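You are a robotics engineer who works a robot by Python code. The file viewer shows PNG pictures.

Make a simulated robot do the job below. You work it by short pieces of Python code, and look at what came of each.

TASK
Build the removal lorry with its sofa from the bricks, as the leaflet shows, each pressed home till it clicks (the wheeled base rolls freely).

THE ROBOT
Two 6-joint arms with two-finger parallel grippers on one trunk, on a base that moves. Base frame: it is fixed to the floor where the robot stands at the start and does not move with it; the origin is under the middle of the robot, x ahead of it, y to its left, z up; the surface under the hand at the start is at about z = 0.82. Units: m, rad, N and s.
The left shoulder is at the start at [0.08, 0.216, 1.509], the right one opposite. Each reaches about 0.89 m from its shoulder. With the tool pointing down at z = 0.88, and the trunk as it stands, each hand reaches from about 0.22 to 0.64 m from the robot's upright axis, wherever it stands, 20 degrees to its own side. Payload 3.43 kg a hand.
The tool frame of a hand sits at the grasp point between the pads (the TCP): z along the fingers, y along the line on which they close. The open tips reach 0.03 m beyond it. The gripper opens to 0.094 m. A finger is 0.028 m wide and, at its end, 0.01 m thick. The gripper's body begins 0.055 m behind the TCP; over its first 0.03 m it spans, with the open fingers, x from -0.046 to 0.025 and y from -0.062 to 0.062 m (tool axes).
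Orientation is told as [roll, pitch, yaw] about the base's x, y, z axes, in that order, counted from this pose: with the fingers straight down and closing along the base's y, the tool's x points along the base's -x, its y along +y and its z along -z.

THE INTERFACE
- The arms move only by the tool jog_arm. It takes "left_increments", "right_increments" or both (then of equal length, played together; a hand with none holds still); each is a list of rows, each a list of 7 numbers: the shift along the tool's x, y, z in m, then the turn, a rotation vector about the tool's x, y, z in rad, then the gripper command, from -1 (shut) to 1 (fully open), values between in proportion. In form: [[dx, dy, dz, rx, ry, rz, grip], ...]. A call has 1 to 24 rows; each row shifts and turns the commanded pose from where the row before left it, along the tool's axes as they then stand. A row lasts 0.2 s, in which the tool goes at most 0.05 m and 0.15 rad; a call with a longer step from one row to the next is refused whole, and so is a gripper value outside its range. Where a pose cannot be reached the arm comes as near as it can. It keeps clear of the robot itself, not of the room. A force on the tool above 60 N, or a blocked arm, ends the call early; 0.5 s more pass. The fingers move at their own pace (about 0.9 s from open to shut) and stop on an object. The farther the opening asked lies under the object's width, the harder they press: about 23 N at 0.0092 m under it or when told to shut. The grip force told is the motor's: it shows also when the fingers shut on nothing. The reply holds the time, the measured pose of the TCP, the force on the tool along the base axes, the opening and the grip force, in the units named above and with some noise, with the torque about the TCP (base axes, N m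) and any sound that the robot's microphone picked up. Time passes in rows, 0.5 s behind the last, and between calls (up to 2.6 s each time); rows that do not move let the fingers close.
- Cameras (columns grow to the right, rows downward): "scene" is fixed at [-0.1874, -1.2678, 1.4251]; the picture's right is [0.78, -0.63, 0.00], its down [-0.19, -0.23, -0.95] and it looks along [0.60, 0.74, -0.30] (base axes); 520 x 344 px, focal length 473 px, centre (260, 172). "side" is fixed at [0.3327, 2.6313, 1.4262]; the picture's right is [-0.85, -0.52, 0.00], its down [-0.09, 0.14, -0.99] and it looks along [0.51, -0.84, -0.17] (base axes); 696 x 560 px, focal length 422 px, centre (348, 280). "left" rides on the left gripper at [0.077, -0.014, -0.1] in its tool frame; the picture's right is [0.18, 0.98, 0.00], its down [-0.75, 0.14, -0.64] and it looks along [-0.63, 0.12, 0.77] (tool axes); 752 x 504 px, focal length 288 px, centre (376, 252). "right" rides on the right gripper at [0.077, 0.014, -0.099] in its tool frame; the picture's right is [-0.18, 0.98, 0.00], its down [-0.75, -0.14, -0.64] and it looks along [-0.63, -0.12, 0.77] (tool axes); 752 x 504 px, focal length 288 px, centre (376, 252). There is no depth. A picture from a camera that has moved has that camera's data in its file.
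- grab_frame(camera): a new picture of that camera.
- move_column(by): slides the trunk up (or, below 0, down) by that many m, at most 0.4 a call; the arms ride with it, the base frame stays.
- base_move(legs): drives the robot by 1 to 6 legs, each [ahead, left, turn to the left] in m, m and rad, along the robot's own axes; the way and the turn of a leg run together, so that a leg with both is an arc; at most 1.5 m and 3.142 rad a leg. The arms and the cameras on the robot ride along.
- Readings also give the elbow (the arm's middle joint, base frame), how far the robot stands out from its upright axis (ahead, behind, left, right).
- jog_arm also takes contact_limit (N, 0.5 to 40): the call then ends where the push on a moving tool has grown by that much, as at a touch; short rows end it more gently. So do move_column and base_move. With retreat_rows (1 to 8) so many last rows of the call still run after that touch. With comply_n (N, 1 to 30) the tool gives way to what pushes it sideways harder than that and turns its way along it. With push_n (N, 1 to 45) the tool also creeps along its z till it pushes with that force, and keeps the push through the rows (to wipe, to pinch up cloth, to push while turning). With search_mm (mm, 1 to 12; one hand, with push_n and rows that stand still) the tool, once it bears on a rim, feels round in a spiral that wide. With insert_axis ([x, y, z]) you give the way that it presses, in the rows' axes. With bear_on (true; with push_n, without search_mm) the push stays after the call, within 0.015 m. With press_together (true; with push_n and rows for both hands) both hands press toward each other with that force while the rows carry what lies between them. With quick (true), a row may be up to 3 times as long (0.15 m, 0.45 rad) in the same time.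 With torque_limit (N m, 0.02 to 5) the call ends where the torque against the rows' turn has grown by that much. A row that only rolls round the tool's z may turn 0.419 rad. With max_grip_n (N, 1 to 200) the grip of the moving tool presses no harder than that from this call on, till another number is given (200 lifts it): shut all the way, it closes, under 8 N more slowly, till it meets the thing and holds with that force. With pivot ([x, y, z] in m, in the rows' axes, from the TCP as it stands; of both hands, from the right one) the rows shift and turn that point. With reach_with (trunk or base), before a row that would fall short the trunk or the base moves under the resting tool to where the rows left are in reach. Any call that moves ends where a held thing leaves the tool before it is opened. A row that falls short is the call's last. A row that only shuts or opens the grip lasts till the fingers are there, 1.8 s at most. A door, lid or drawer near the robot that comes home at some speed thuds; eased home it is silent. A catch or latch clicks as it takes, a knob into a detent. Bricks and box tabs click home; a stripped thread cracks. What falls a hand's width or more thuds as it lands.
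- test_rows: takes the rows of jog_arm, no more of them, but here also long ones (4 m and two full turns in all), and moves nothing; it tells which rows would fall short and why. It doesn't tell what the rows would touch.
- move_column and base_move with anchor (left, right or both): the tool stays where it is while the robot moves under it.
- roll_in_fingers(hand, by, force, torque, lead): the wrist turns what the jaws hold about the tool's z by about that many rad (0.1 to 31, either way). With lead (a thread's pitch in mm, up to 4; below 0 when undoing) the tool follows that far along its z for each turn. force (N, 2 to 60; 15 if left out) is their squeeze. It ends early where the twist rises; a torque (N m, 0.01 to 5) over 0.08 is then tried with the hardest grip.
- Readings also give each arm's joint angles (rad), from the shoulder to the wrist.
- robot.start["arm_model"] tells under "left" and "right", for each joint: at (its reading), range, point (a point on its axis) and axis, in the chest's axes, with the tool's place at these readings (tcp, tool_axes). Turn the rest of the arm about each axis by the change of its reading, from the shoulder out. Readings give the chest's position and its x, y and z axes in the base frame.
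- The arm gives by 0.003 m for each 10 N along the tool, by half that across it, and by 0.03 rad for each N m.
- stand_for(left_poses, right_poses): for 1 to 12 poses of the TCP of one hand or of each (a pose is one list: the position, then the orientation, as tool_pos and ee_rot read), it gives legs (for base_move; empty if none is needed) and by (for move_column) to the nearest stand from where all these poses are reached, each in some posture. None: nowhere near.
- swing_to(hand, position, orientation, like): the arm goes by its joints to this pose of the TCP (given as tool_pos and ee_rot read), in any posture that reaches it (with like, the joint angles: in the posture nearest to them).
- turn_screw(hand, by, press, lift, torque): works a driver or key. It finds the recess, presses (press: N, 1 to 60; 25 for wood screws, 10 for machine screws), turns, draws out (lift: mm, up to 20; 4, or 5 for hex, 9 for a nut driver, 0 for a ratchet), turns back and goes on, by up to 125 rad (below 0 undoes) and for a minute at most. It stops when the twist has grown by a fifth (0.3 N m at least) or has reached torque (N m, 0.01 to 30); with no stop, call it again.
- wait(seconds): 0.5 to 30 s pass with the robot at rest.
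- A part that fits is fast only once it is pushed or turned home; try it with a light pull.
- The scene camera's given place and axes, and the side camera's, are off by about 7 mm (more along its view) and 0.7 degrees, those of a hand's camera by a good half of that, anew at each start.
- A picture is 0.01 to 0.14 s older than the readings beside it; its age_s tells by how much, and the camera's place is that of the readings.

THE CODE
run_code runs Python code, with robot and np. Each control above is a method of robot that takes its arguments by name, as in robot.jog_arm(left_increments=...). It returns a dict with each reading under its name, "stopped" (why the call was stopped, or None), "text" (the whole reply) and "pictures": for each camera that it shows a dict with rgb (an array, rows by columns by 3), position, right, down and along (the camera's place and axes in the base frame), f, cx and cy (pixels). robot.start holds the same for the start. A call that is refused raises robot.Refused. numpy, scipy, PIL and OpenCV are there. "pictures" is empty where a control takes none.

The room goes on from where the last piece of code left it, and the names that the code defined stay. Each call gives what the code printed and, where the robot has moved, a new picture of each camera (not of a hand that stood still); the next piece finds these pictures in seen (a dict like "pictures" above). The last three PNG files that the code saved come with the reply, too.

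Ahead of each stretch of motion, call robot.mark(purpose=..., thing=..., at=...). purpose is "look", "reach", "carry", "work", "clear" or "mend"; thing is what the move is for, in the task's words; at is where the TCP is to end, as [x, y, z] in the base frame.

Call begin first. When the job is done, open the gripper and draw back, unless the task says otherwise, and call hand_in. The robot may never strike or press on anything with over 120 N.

Request:
begin()

```text
The code runs in /workdir/runs/start0.
clock: 0.0
left_tool_pos: [0.5474, 0.0656, 1.083]
left_ee_rot: [0.0, 0.002, 0.001]
left_force: [-0.1, -0.4, 0.5]
left_torque: [0.01, 0.01, -0.01]
left_grip_width: 0.0939
left_gripper_force: 0.0
left_joint angles: [-0.312, 0.431, 0.0, 1.553, 0.0, -1.986, 0.312]
left_elbow: [0.259, 0.1614, 1.1951]
right_tool_pos: [0.4536, -0.4472, 1.0517]
right_ee_rot: [0.0, 0.001, 0.0]
right_force: [0.2, 0.5, 0.6]
right_torque: [-0.02, 0.01, 0.01]
right_grip_width: 0.094
right_gripper_force: 0.0
right_joint angles: [0.555, 0.272, 0.0, 1.691, 0.0, -1.963, -0.555]
right_elbow: [0.1951, -0.2859, 1.1676]
trunk travel left (down, up): [-0.84, 0.0]
robot x, y, heading: [0.0002, -0.0002, -0.001]
stands out: [0.596, 0.332, 0.304, 0.51]
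chest position: [-0.0001, -0.0008, 1.5082]
chest axes: [[1.0, 0.0, -0.0002], [0.0, 1.0, 0.0001], [0.0002, -0.0001, 1.0]]
at 0 s; pictures: scene, right, left, side
```

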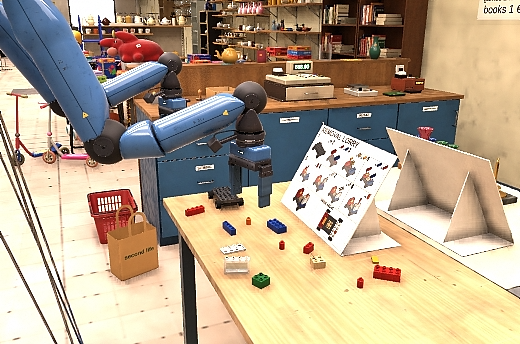

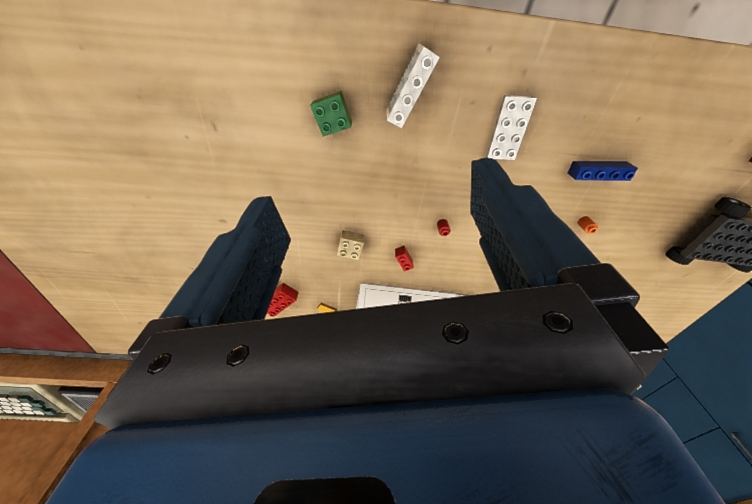

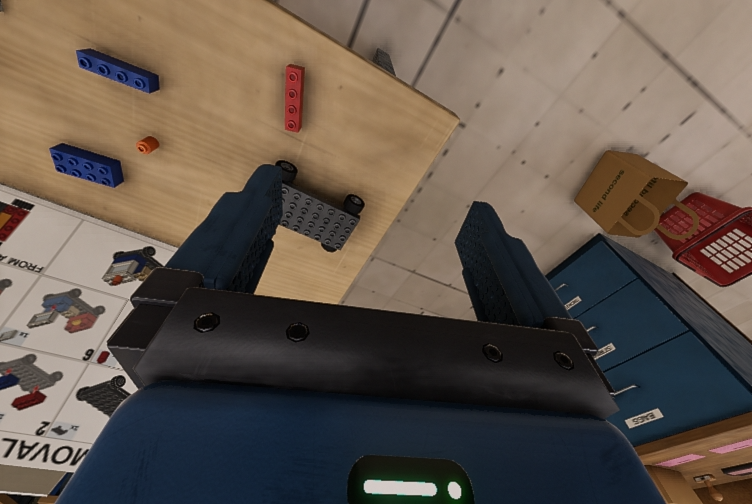

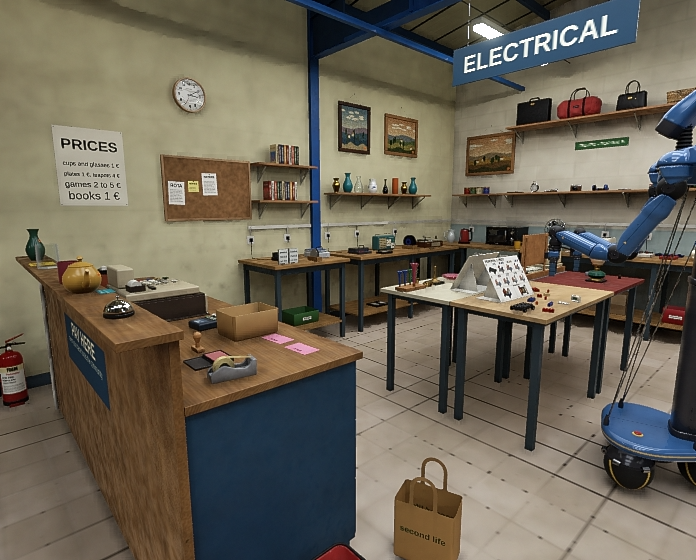

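```python
from PIL import Image
import cv2, json
S=robot.start
print(S.keys())
for k,p in S['pictures'].items():
    print(k,{a:(np.round(b,4).tolist() if a!='rgb' else b.shape) for a,b in p.items()})
print(json.dumps(S['arm_model'],default=str)[:3000])
def crop(p,box,s,name):
    im=Image.fromarray(p['rgb'] if isinstance(p,dict) else p).crop(box)
    im=im.resize((int(im.width*s),int(im.height*s)),Image.LANCZOS); im.save(name)
P=S['pictures']
crop(P['scene'],(160,110,420,310),5,'a.png')
crop(P['left'],(0,0,400,504),2.5,'b.png')
crop(P['right'],(250,0,752,340),2.5,'c.png')
```

```text
dict_keys(['stopped', 'text', 'clock', 'left_tool_pos', 'left_ee_rot', 'left_force', 'left_torque', 'left_grip_width', 'left_gripper_force', 'left_joint angles', 'left_elbow', 'right_tool_pos', 'right_ee_rot', 'right_force', 'right_torque', 'right_grip_width', 'right_gripper_force', 'right_joint angles', 'right_elbow', 'trunk travel left (down, up)', 'robot x, y, heading', 'stands out', 'chest position', 'chest axes', 'pictures', 'arm_model'])
scene {'position': [-0.1874, -1.2678, 1.4251], 'right': [0.7755, -0.6313, 0.0], 'down': [-0.1907, -0.2342, -0.9533], 'along': [0.6018, 0.7393, -0.302], 'f': 472.6, 'cx': 260.0, 'cy': 172.0, 'age_s': 0.133, 'rgb': (344, 520, 3)}
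right {'position': [0.3774, -0.4341, 1.151], 'right': [0.1833, 0.983, -0.0009], 'down': [0.7535, -0.14, 0.6423], 'along': [0.6313, -0.1184, -0.7664], 'f': 288.5, 'cx': 376.0, 'cy': 252.0, 'age_s': 0.13, 'rgb': (504, 752, 3)}
left {'position': [0.4695, 0.0512, 1.1829], 'right': [-0.184, 0.9829, 0.0005], 'down': [0.7524, 0.1406, 0.6435], 'along': [0.6324, 0.1188, -0.7655], 'f': 288.5, 'cx': 376.0, 'cy': 252.0, 'age_s': 0.122, 'rgb': (504, 752, 3)}
side {'position': [0.3327, 2.6313, 1.4262], 'right': [-0.8541, -0.52, 0.0], 'down': [-0.0878, 0.1442, -0.9856], 'along': [0.5126, -0.8419, -0.1688], 'f': 421.5, 'cx': 348.0, 'cy': 280.0, 'age_s': 0.105, 'rgb': (560, 696, 3)}
{"left": {"at": [-0.31276, 0.43162, 0.0, 1.55404, 0.0, -1.98584, 0.31276], "range": [[-1.8675, 1.8675], [-1.15192, 2.16421], [0.0, 0.0], [0.03491, 2.56563], [-2.86234, 2.86234], [-2.00713, 2.00713], [-3.00197, 3.00197]], "point": [[0.0796, 0.2158, 0.1021], [0.0796, 0.2158, 0.0002], [0.123, 0.2018, -0.0985], [0.256, 0.1587, -0.3134], [0.3587, 0.1255, -0.3063], [0.5467, 0.0648, -0.2192], [0.5467, 0.0648, -0.2892]], "axis": [[-0.0002, 0.0001, 1.0], [-0.3076, -0.9515, 0.0], [0.0, 0.0, 0.0], [-0.3076, -0.9515, 0.0], [-0.8707, 0.2815, -0.4033], [-0.3076, -0.9515, 0.0], [-0.0002, 0.0, 1.0]], "slides": [false, false, false, false, false, false, false], "tcp": [0.5467, 0.0648, -0.4242], "tool_axes": [[-1.0, 0.0, -0.0002], [0.0, 1.0, 0.0], [0.0002, 0.0, -1.0]]}, "right": {"at": [0.55467, 0.27192, 0.0, 1.69157, 0.0, -1.96332, -0.55467], "range": [[-1.8675, 1.8675], [-1.15192, 2.16421], [0.0, 0.0], [0.03491, 2.56563], [-2.86234, 2.86234], [-2.00713, 2.00713], [-3.00197, 3.00197]], "point": [[0.0796, -0.2155, 0.1021], [0.0796, -0.2155, 0.0002], [0.1045, -0.2309, -0.1045], [0.1927, -0.2856, -0.3389], [0.2846, -0.3425, -0.3342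], [0.4542, -0.4476, -0.2515], [0.4542, -0.4476, -0.3215]], "axis": [[0.0002, -0.0001, -1.0], [-0.5267, -0.85, -0.0001], [0.0, 0.0, 0.0], [-0.5267, -0.85, -0.0001], [0.7853, -0.4866, 0.3829], [-0.5268, -0.85, 0.0], [0.0002, -0.0002, -1.0]], "slides": [false, false, false, false, false, false, false], "tcp": [0.4542, -0.4476, -0.4565], "tool_axes": [[-1.0, 0.0, -0.0002], [0.0, 1.0, -0.0002], [0.0002, -0.0002, -1.0]]}}
at 0 s; pictures: a.png, b.png, c.png
```

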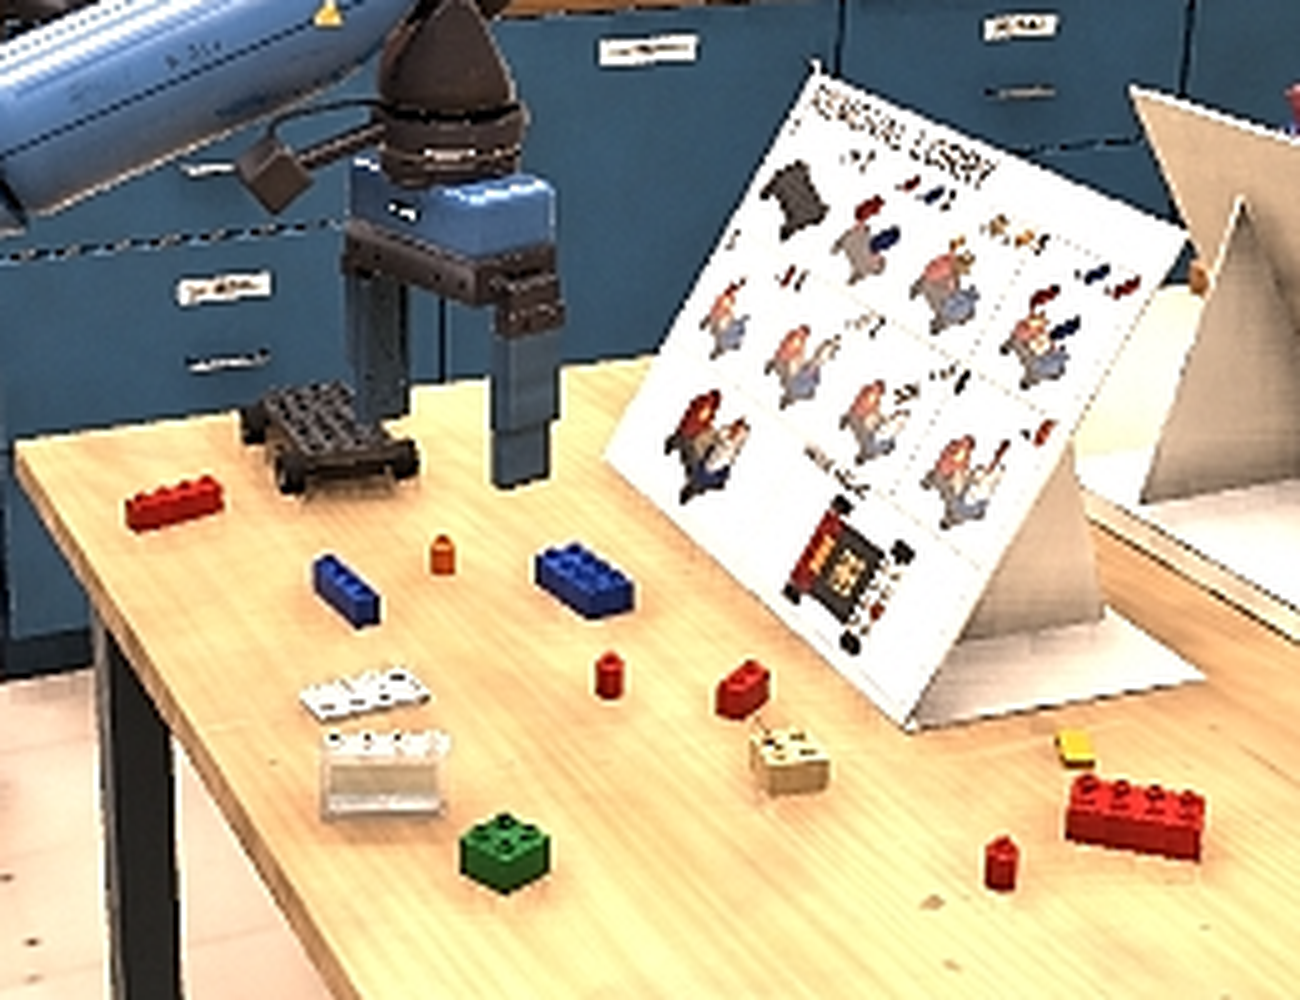

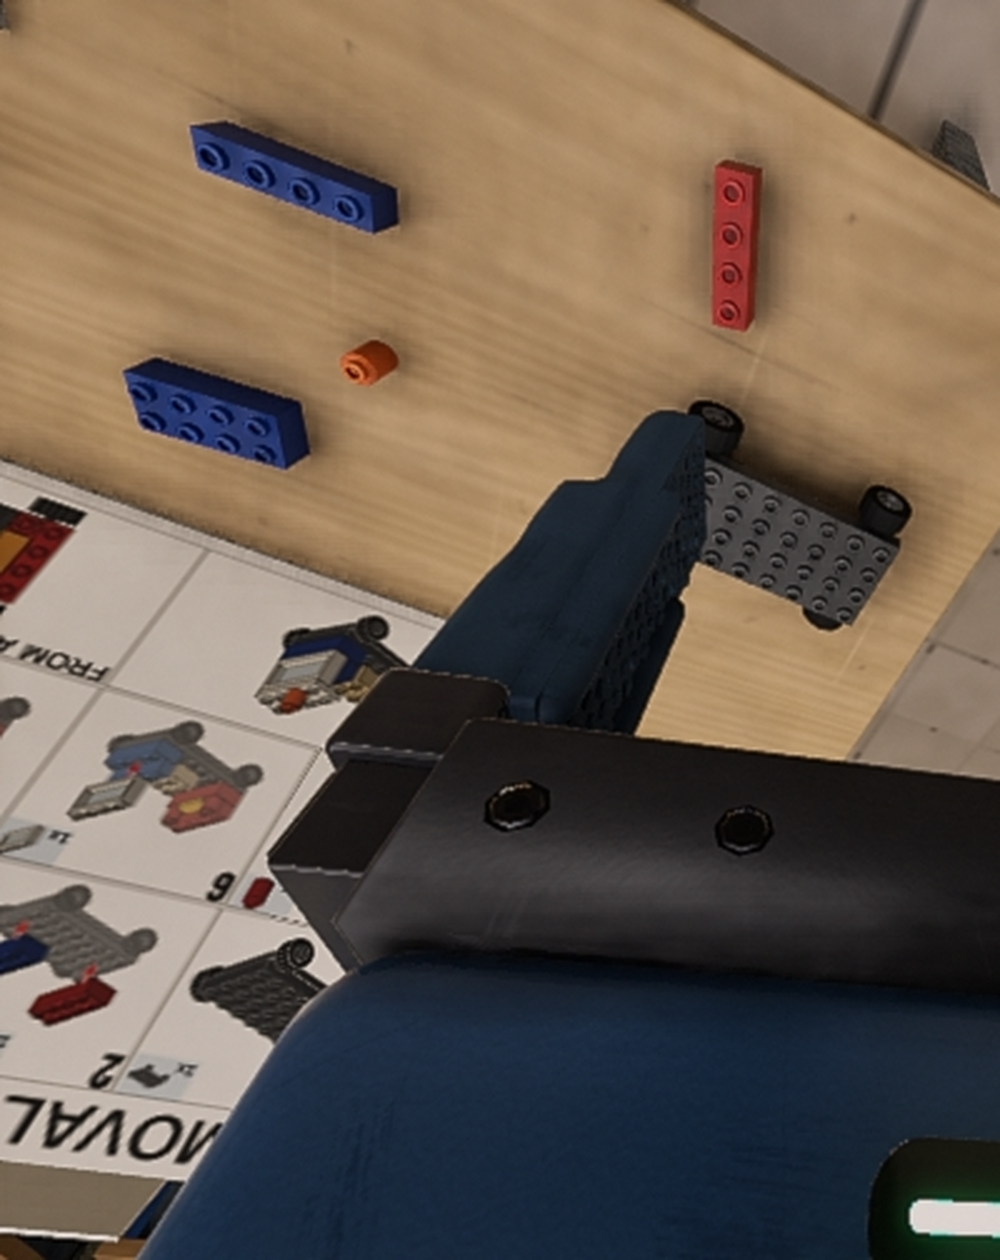

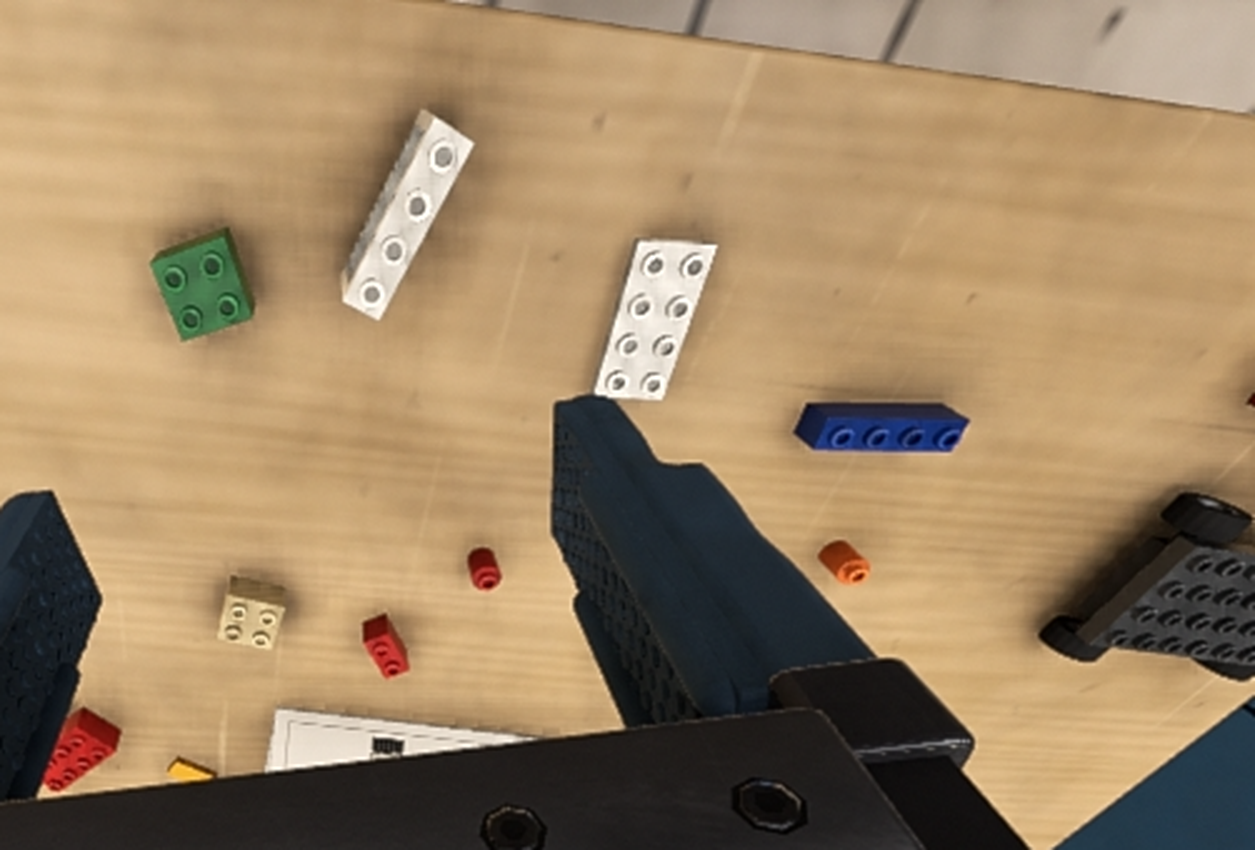

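```python
from scipy.spatial.transform import Rotation as Rot
def ray(p,u,v):
    d=np.array(p['along'])+np.array(p['right'])*(u-p['cx'])/p['f']+np.array(p['down'])*(v-p['cy'])/p['f']
    return np.array(p['position']),d/np.linalg.norm(d)
def onz(p,u,v,z):
    o,d=ray(p,u,v); return o+d*(z-o[2])/d[2]
def proj(p,X):
    X=np.atleast_2d(X)-np.array(p['position'])
    z=X@np.array(p['along'])
    return np.stack([p['cx']+p['f']*(X@np.array(p['right']))/z,p['cy']+p['f']*(X@np.array(p['down']))/z],-1)
def tri(obs):
    A=np.zeros((3,3));b=np.zeros(3)
    for p,u,v in obs:
        o,d=ray(p,u,v);M=np.eye(3)-np.outer(d,d);A+=M;b+=M@o
    X=np.linalg.solve(A,b)
    return X,[np.round(proj(p,X)[0]-[u,v],1) for p,u,v in obs]
np.set_printoptions(precision=4,suppress=True,linewidth=160)
sc=P['scene']
for n,(u,v) in dict(bl=(281,202),br=(341.5,256),tabcorner=(163.5,198.5),foot=(401,246)).items(): print(n,onz(sc,u,v,.82))
print('orange',tri([(P['left'],141.5,148.5),(P['right'],592.5,229),(sc,248.5,217.5)]))
print('blue stud',tri([(P['left'],84.4,63),(P['right'],586.4,175.5)]))
print('blue stud4',tri([(P['left'],139,83),(P['right'],629.6,175.5)]))
items=dict(red14=(174,492),blue14=(346,578),orange=(442,542),blue24=(585,565),redround=(609,660),red12=(743,675),tan=(790,748),white24=(366,690),win=(385,745),green=(505,837),yellow=(1076,744),red24=(1136,797),redround2=(1002,848),base=(330,420))
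for n,(u,v) in items.items(): print(n,onz(sc,160+u/5,110+v/5,.84))
def topview(p,x0,x1,y0,y1,z,res=0.0005,interp=cv2.INTER_CUBIC):
    # image: up = +x, left = +y
    xs=np.arange(x1,x0,-res);ys=np.arange(y1,y0,-res)
    X,Y=np.meshgrid(xs,ys,indexing='ij')
    uv=proj(p,np.stack([X.ravel(),Y.ravel(),np.full(X.size,z)],1)).reshape(X.shape+(2,)).astype(np.float32)
    return cv2.remap(p['rgb'],uv[...,0]-.5,uv[...,1]-.5,interp)
Image.fromarray(topview(P['right'],.3,.9,-.85,.2,.83,.0008)).save('a.png')
Image.fromarray(topview(P['left'],.3,.9,-.85,.2,.83,.0008)).save('b.png')
Image.fromarray(topview(sc,.3,.9,-.85,.2,.83,.0008)).save('c.png')
```

```text
bl [ 0.8544 -0.1054  0.82  ]
br [ 0.7132 -0.5121  0.82  ]
tabcorner [0.5493 0.1878 0.82  ]
foot [ 0.8897 -0.5782  0.82  ]
orange (array([ 0.6417, -0.1961,  0.8464]), [array([-0.8, -0.7]), array([ 2.6, -0.1]), array([0.7, 0.5])])
blue stud (array([ 0.5628, -0.2254,  0.8432]), [array([0. , 0.2]), array([ 0. , -0.2])])
blue stud4 (array([ 0.5714, -0.1776,  0.8438]), [array([-0. ,  0.1]), array([ 0. , -0.2])])
red14 [ 0.5609 -0.008   0.84  ]
blue14 [ 0.5682 -0.1923  0.84  ]
orange [ 0.6468 -0.1854  0.84  ]
blue24 [ 0.6929 -0.2687  0.84  ]
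redround [ 0.617 -0.376  0.84 ]
red12 [ 0.6619 -0.4366  0.84  ]
tan [ 0.6213 -0.5119  0.84  ]
white24 [ 0.49   -0.3201  0.84  ]
win [ 0.4608 -0.3771  0.84  ]
green [ 0.4503 -0.4881  0.84  ]
yellow [ 0.7395 -0.6026  0.84  ]
red24 [ 0.7179 -0.6561  0.84  ]
redround2 [ 0.6278 -0.6457  0.84  ]
base [0.7199 0.0393 0.84  ]
at 0 s; pictures: a.png, b.png, c.png
```

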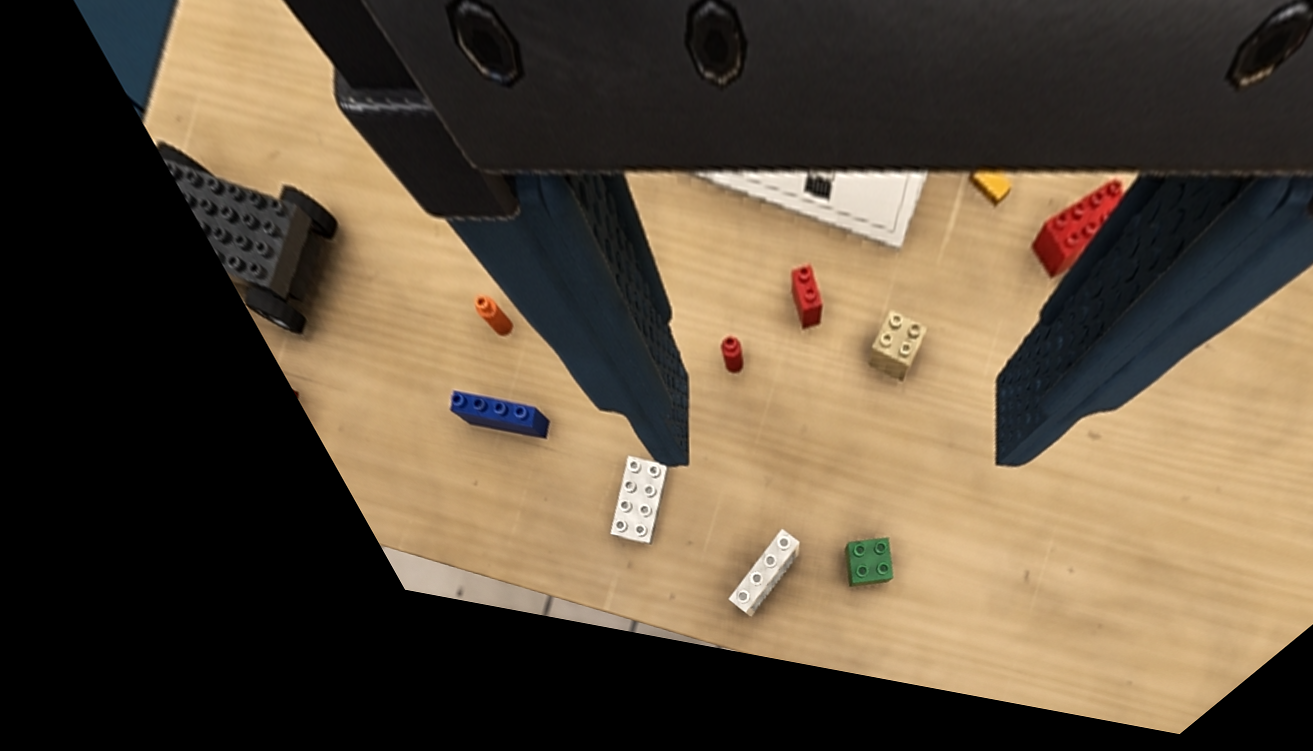

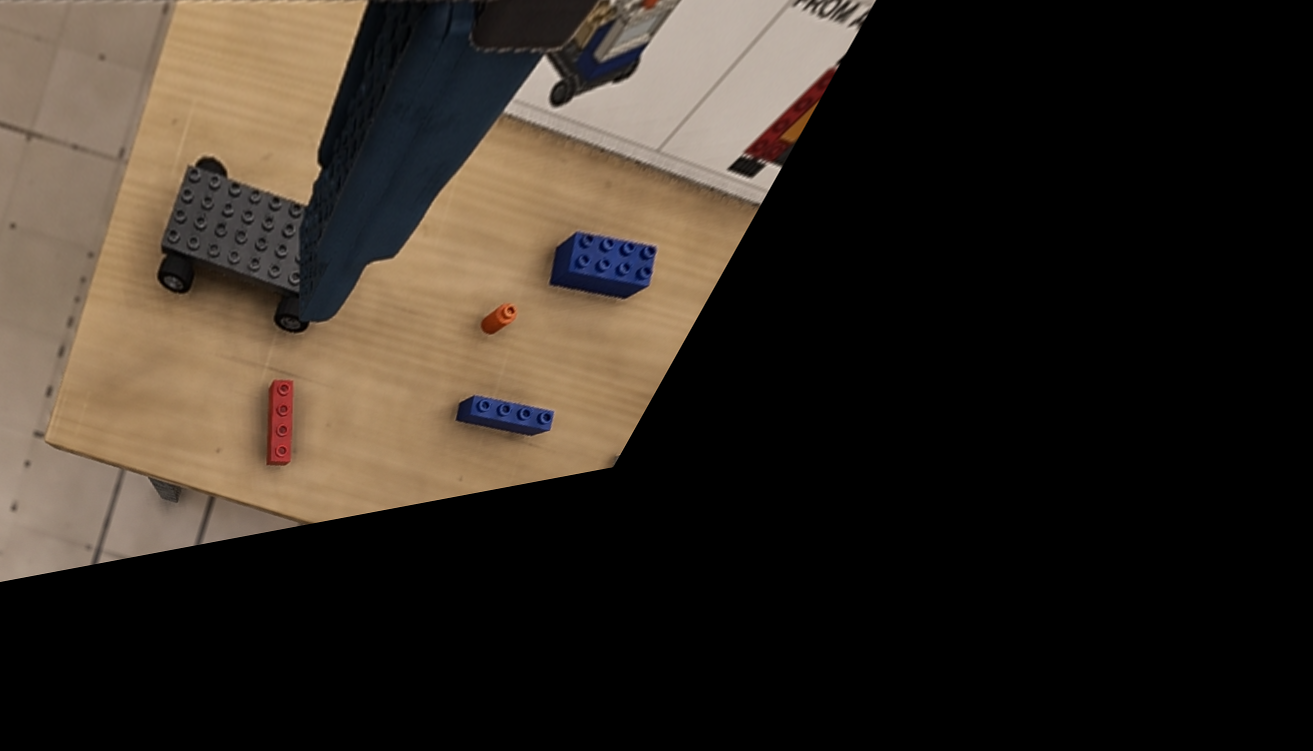

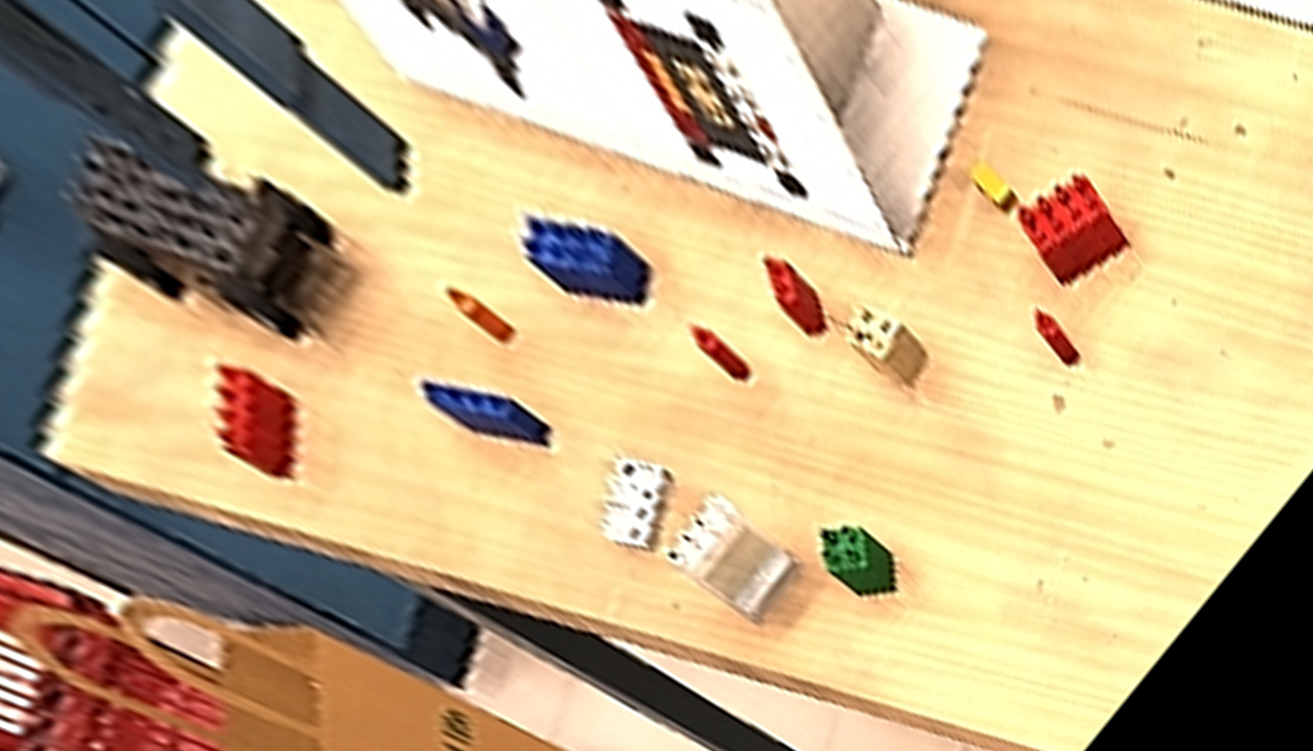

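```python
from scipy.optimize import least_squares
bl=onz(sc,281,202,.82);br=onz(sc,341.5,256,.82)
print(onz(P['right'],360.5,284,.82), onz(P['left'],0,184,.82), onz(P['left'],178,247,.82))
ex=(br-bl)/np.linalg.norm(br-bl); nb=np.array([-ex[1],ex[0],0]); print(ex,nb,np.linalg.norm(br-bl))
def f(x):
    up=nb*x[0]+np.array([0,0,x[1]])
    return np.r_[proj(sc,bl+up)[0]-[323,123],proj(sc,br+up)[0]-[398,157]]
r=least_squares(f,[.1,.2]);print(r.x,r.fun)
up=nb*r.x[0]+np.array([0,0,r.x[1]]);print(bl+up,br+up,np.linalg.norm(up))
crop(P['side'],(440,200,696,510),4,'a.png')
sd=P['side']
pts=np.array([[x,0,z] for z in (0.0,.3,.8) for x in (0,.1,.2,.3,.4)])
print(np.c_[pts,proj(sd,pts)])
print('leg',onz(sd,530,450,0),onz(sd,458,419,0),onz(sd,593,398,0))
def rectify(p,o,ex,ey,w,h,res,interp=cv2.INTER_CUBIC):
    a=np.arange(w[0],w[1],res);b=np.arange(h[1],h[0],-res)
    B,A=np.meshgrid(b,a,indexing='ij')
    X=o+A[...,None]*ex+B[...,None]*ey
    uv=proj(p,X.reshape(-1,3)).reshape(A.shape+(2,)).astype(np.float32)
    return cv2.remap(p['rgb'],uv[...,0]-.5,uv[...,1]-.5,interp)
ey=up/np.linalg.norm(up)
def avg(cam,n=8):
    ps=[robot.grab_frame(camera=cam) for i in range(n)]
    ps=[q['pictures'][cam] for q in ps]
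    p=dict(ps[-1]);p['rgb']=np.clip(np.mean([q['rgb'].astype(float) for q in ps],0)+.5,0,255).astype(np.uint8)
    for k in ('position','right','down','along'): p[k]=np.mean([q[k] for q in ps],0)
    return p
g=robot.grab_frame(camera='scene');print(g.keys(),g['text'])
sca=avg('scene',6)
Image.fromarray(rectify(sca,bl,ex,ey,(-.02,.45),(-.02,.35),.0004)).save('b.png')
Image.fromarray(rectify(P['left'],bl,ex,ey,(-.02,.45),(-.02,.35),.0004)).save('c.png')
```

```text
[ 0.7131 -0.523   0.82  ] [ 0.7442 -0.4214  0.82  ] [ 0.8178 -0.2095  0.82  ]
[-0.3281 -0.9446  0.    ] [ 0.9446 -0.3281  0.    ] 0.430478601520876
[0.1536 0.2675] [ 0.0254  1.4313 -0.0516 -1.1211]
[ 0.9995 -0.1558  1.0875] [ 0.8583 -0.5625  1.0875] 0.30844538795625076
[[  0.       0.       0.     652.749  474.6487]
 [  0.1      0.       0.     630.6578 468.7951]
 [  0.2      0.       0.     609.5149 463.1928]
 [  0.3      0.       0.     589.2607 457.8259]
 [  0.4      0.       0.     569.8402 452.68  ]
 [  0.       0.       0.3    659.6544 423.2931]
 [  0.1      0.       0.3    636.9189 418.4614]
 [  0.2      0.       0.3    615.1807 413.8415]
 [  0.3      0.       0.3    594.3755 409.42  ]
 [  0.4      0.       0.3    574.4445 405.1842]
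 [  0.       0.       0.8    671.886  332.3256]
 [  0.1      0.       0.8    647.9943 329.4265]
 [  0.2      0.       0.8    625.1898 326.6594]
 [  0.3      0.       0.8    603.3998 324.0153]
 [  0.4      0.       0.8    582.5583 321.4863]]
leg [0.6057 0.0921 0.    ] [ 1.0858 -0.0547  0.    ] [ 0.3057 -0.9085  0.    ]
dict_keys(['stopped', 'text', 'taken', 'pictures']) taken
at 0 s; pictures: a.png, b.png, c.png
```

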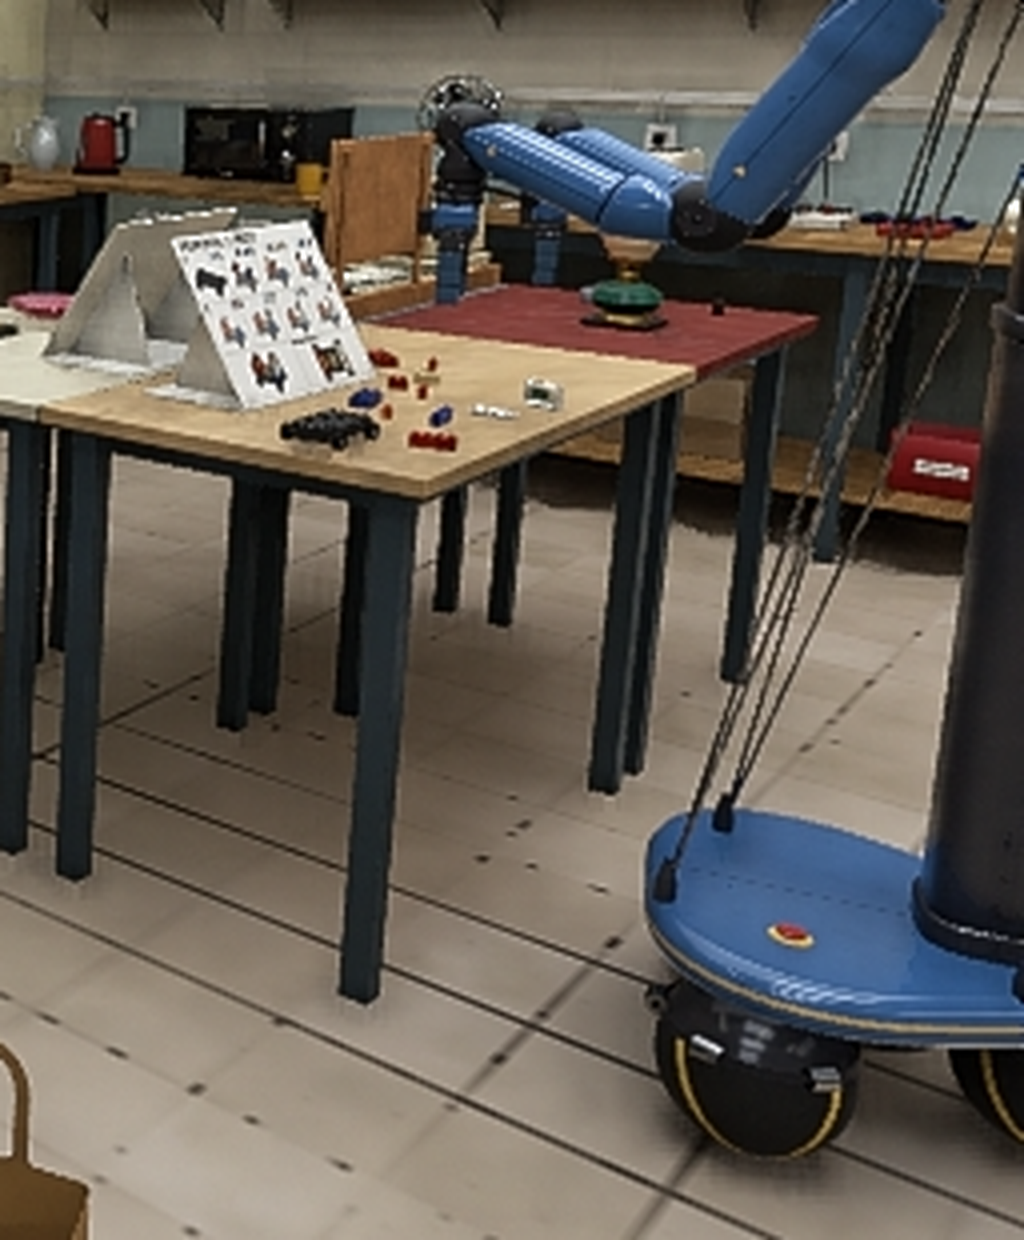

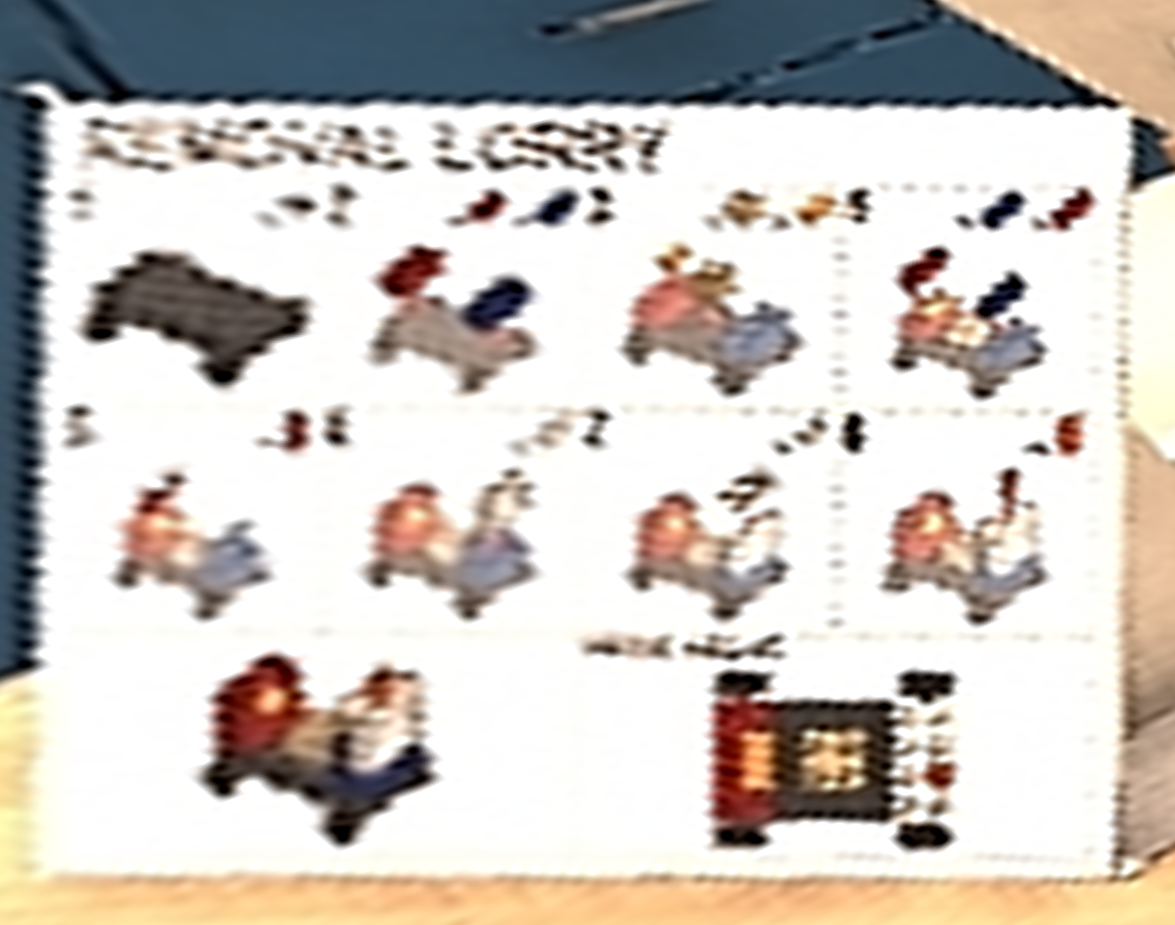

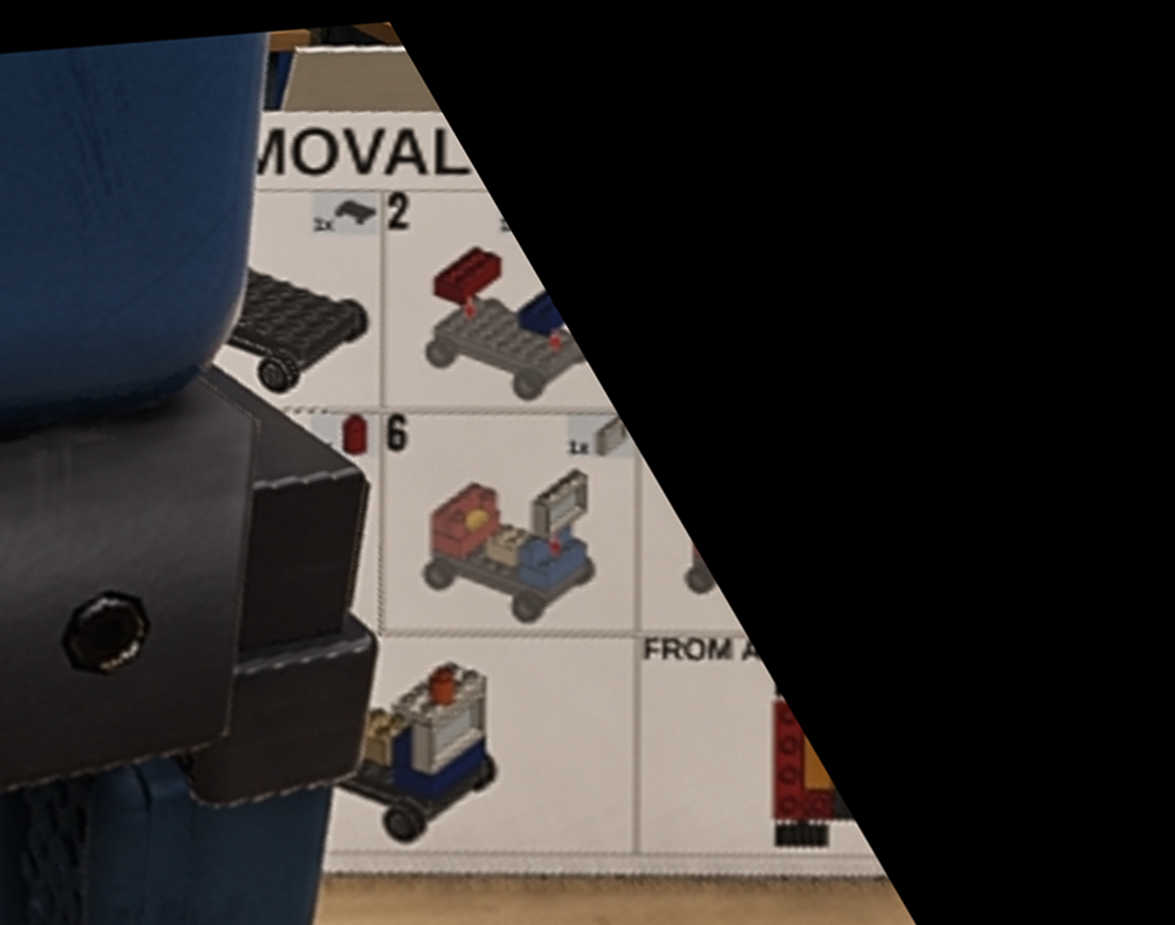

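```python
import time
t=time.time()
for cam in ('right','left'):
    ps=[robot.grab_frame(camera=cam)['pictures'][cam] for i in range(4)]
    for q in ps: print(cam,q['position'],q['along'],q['right'],q['f'])
    print(np.std([q['rgb'].astype(float) for q in ps],0).mean())
print(time.time()-t)
L0=avg('left',6);R0=avg('right',6)
crop(L0,(250,140,390,270),8,'a.png')
crop(R0,(120,130,680,380),2.6,'b.png')
crop(sca,(195,70,295,215),8,'c.png')
```

```text
right [ 0.3774 -0.4341  1.151 ] [ 0.6313 -0.1184 -0.7664] [ 0.1833  0.983  -0.0009] 288.5
right [ 0.3774 -0.4341  1.151 ] [ 0.6313 -0.1184 -0.7664] [ 0.1833  0.983  -0.0009] 288.5
right [ 0.3774 -0.4341  1.151 ] [ 0.6313 -0.1184 -0.7664] [ 0.1833  0.983  -0.0009] 288.5
right [ 0.3774 -0.4341  1.151 ] [ 0.6313 -0.1184 -0.7664] [ 0.1833  0.983  -0.0009] 288.5
2.717753941875751
left [0.4695 0.0512 1.1829] [ 0.6324  0.1188 -0.7655] [-0.184   0.9829  0.0005] 288.5
left [0.4695 0.0512 1.1829] [ 0.6324  0.1188 -0.7655] [-0.184   0.9829  0.0005] 288.5
left [0.4695 0.0512 1.1829] [ 0.6324  0.1188 -0.7655] [-0.184   0.9829  0.0005] 288.5
left [0.4695 0.0512 1.1829] [ 0.6324  0.1188 -0.7655] [-0.184   0.9829  0.0005] 288.5
2.0770785395664677
6.201115369796753
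at 0 s; pictures: a.png, b.png, c.png
```

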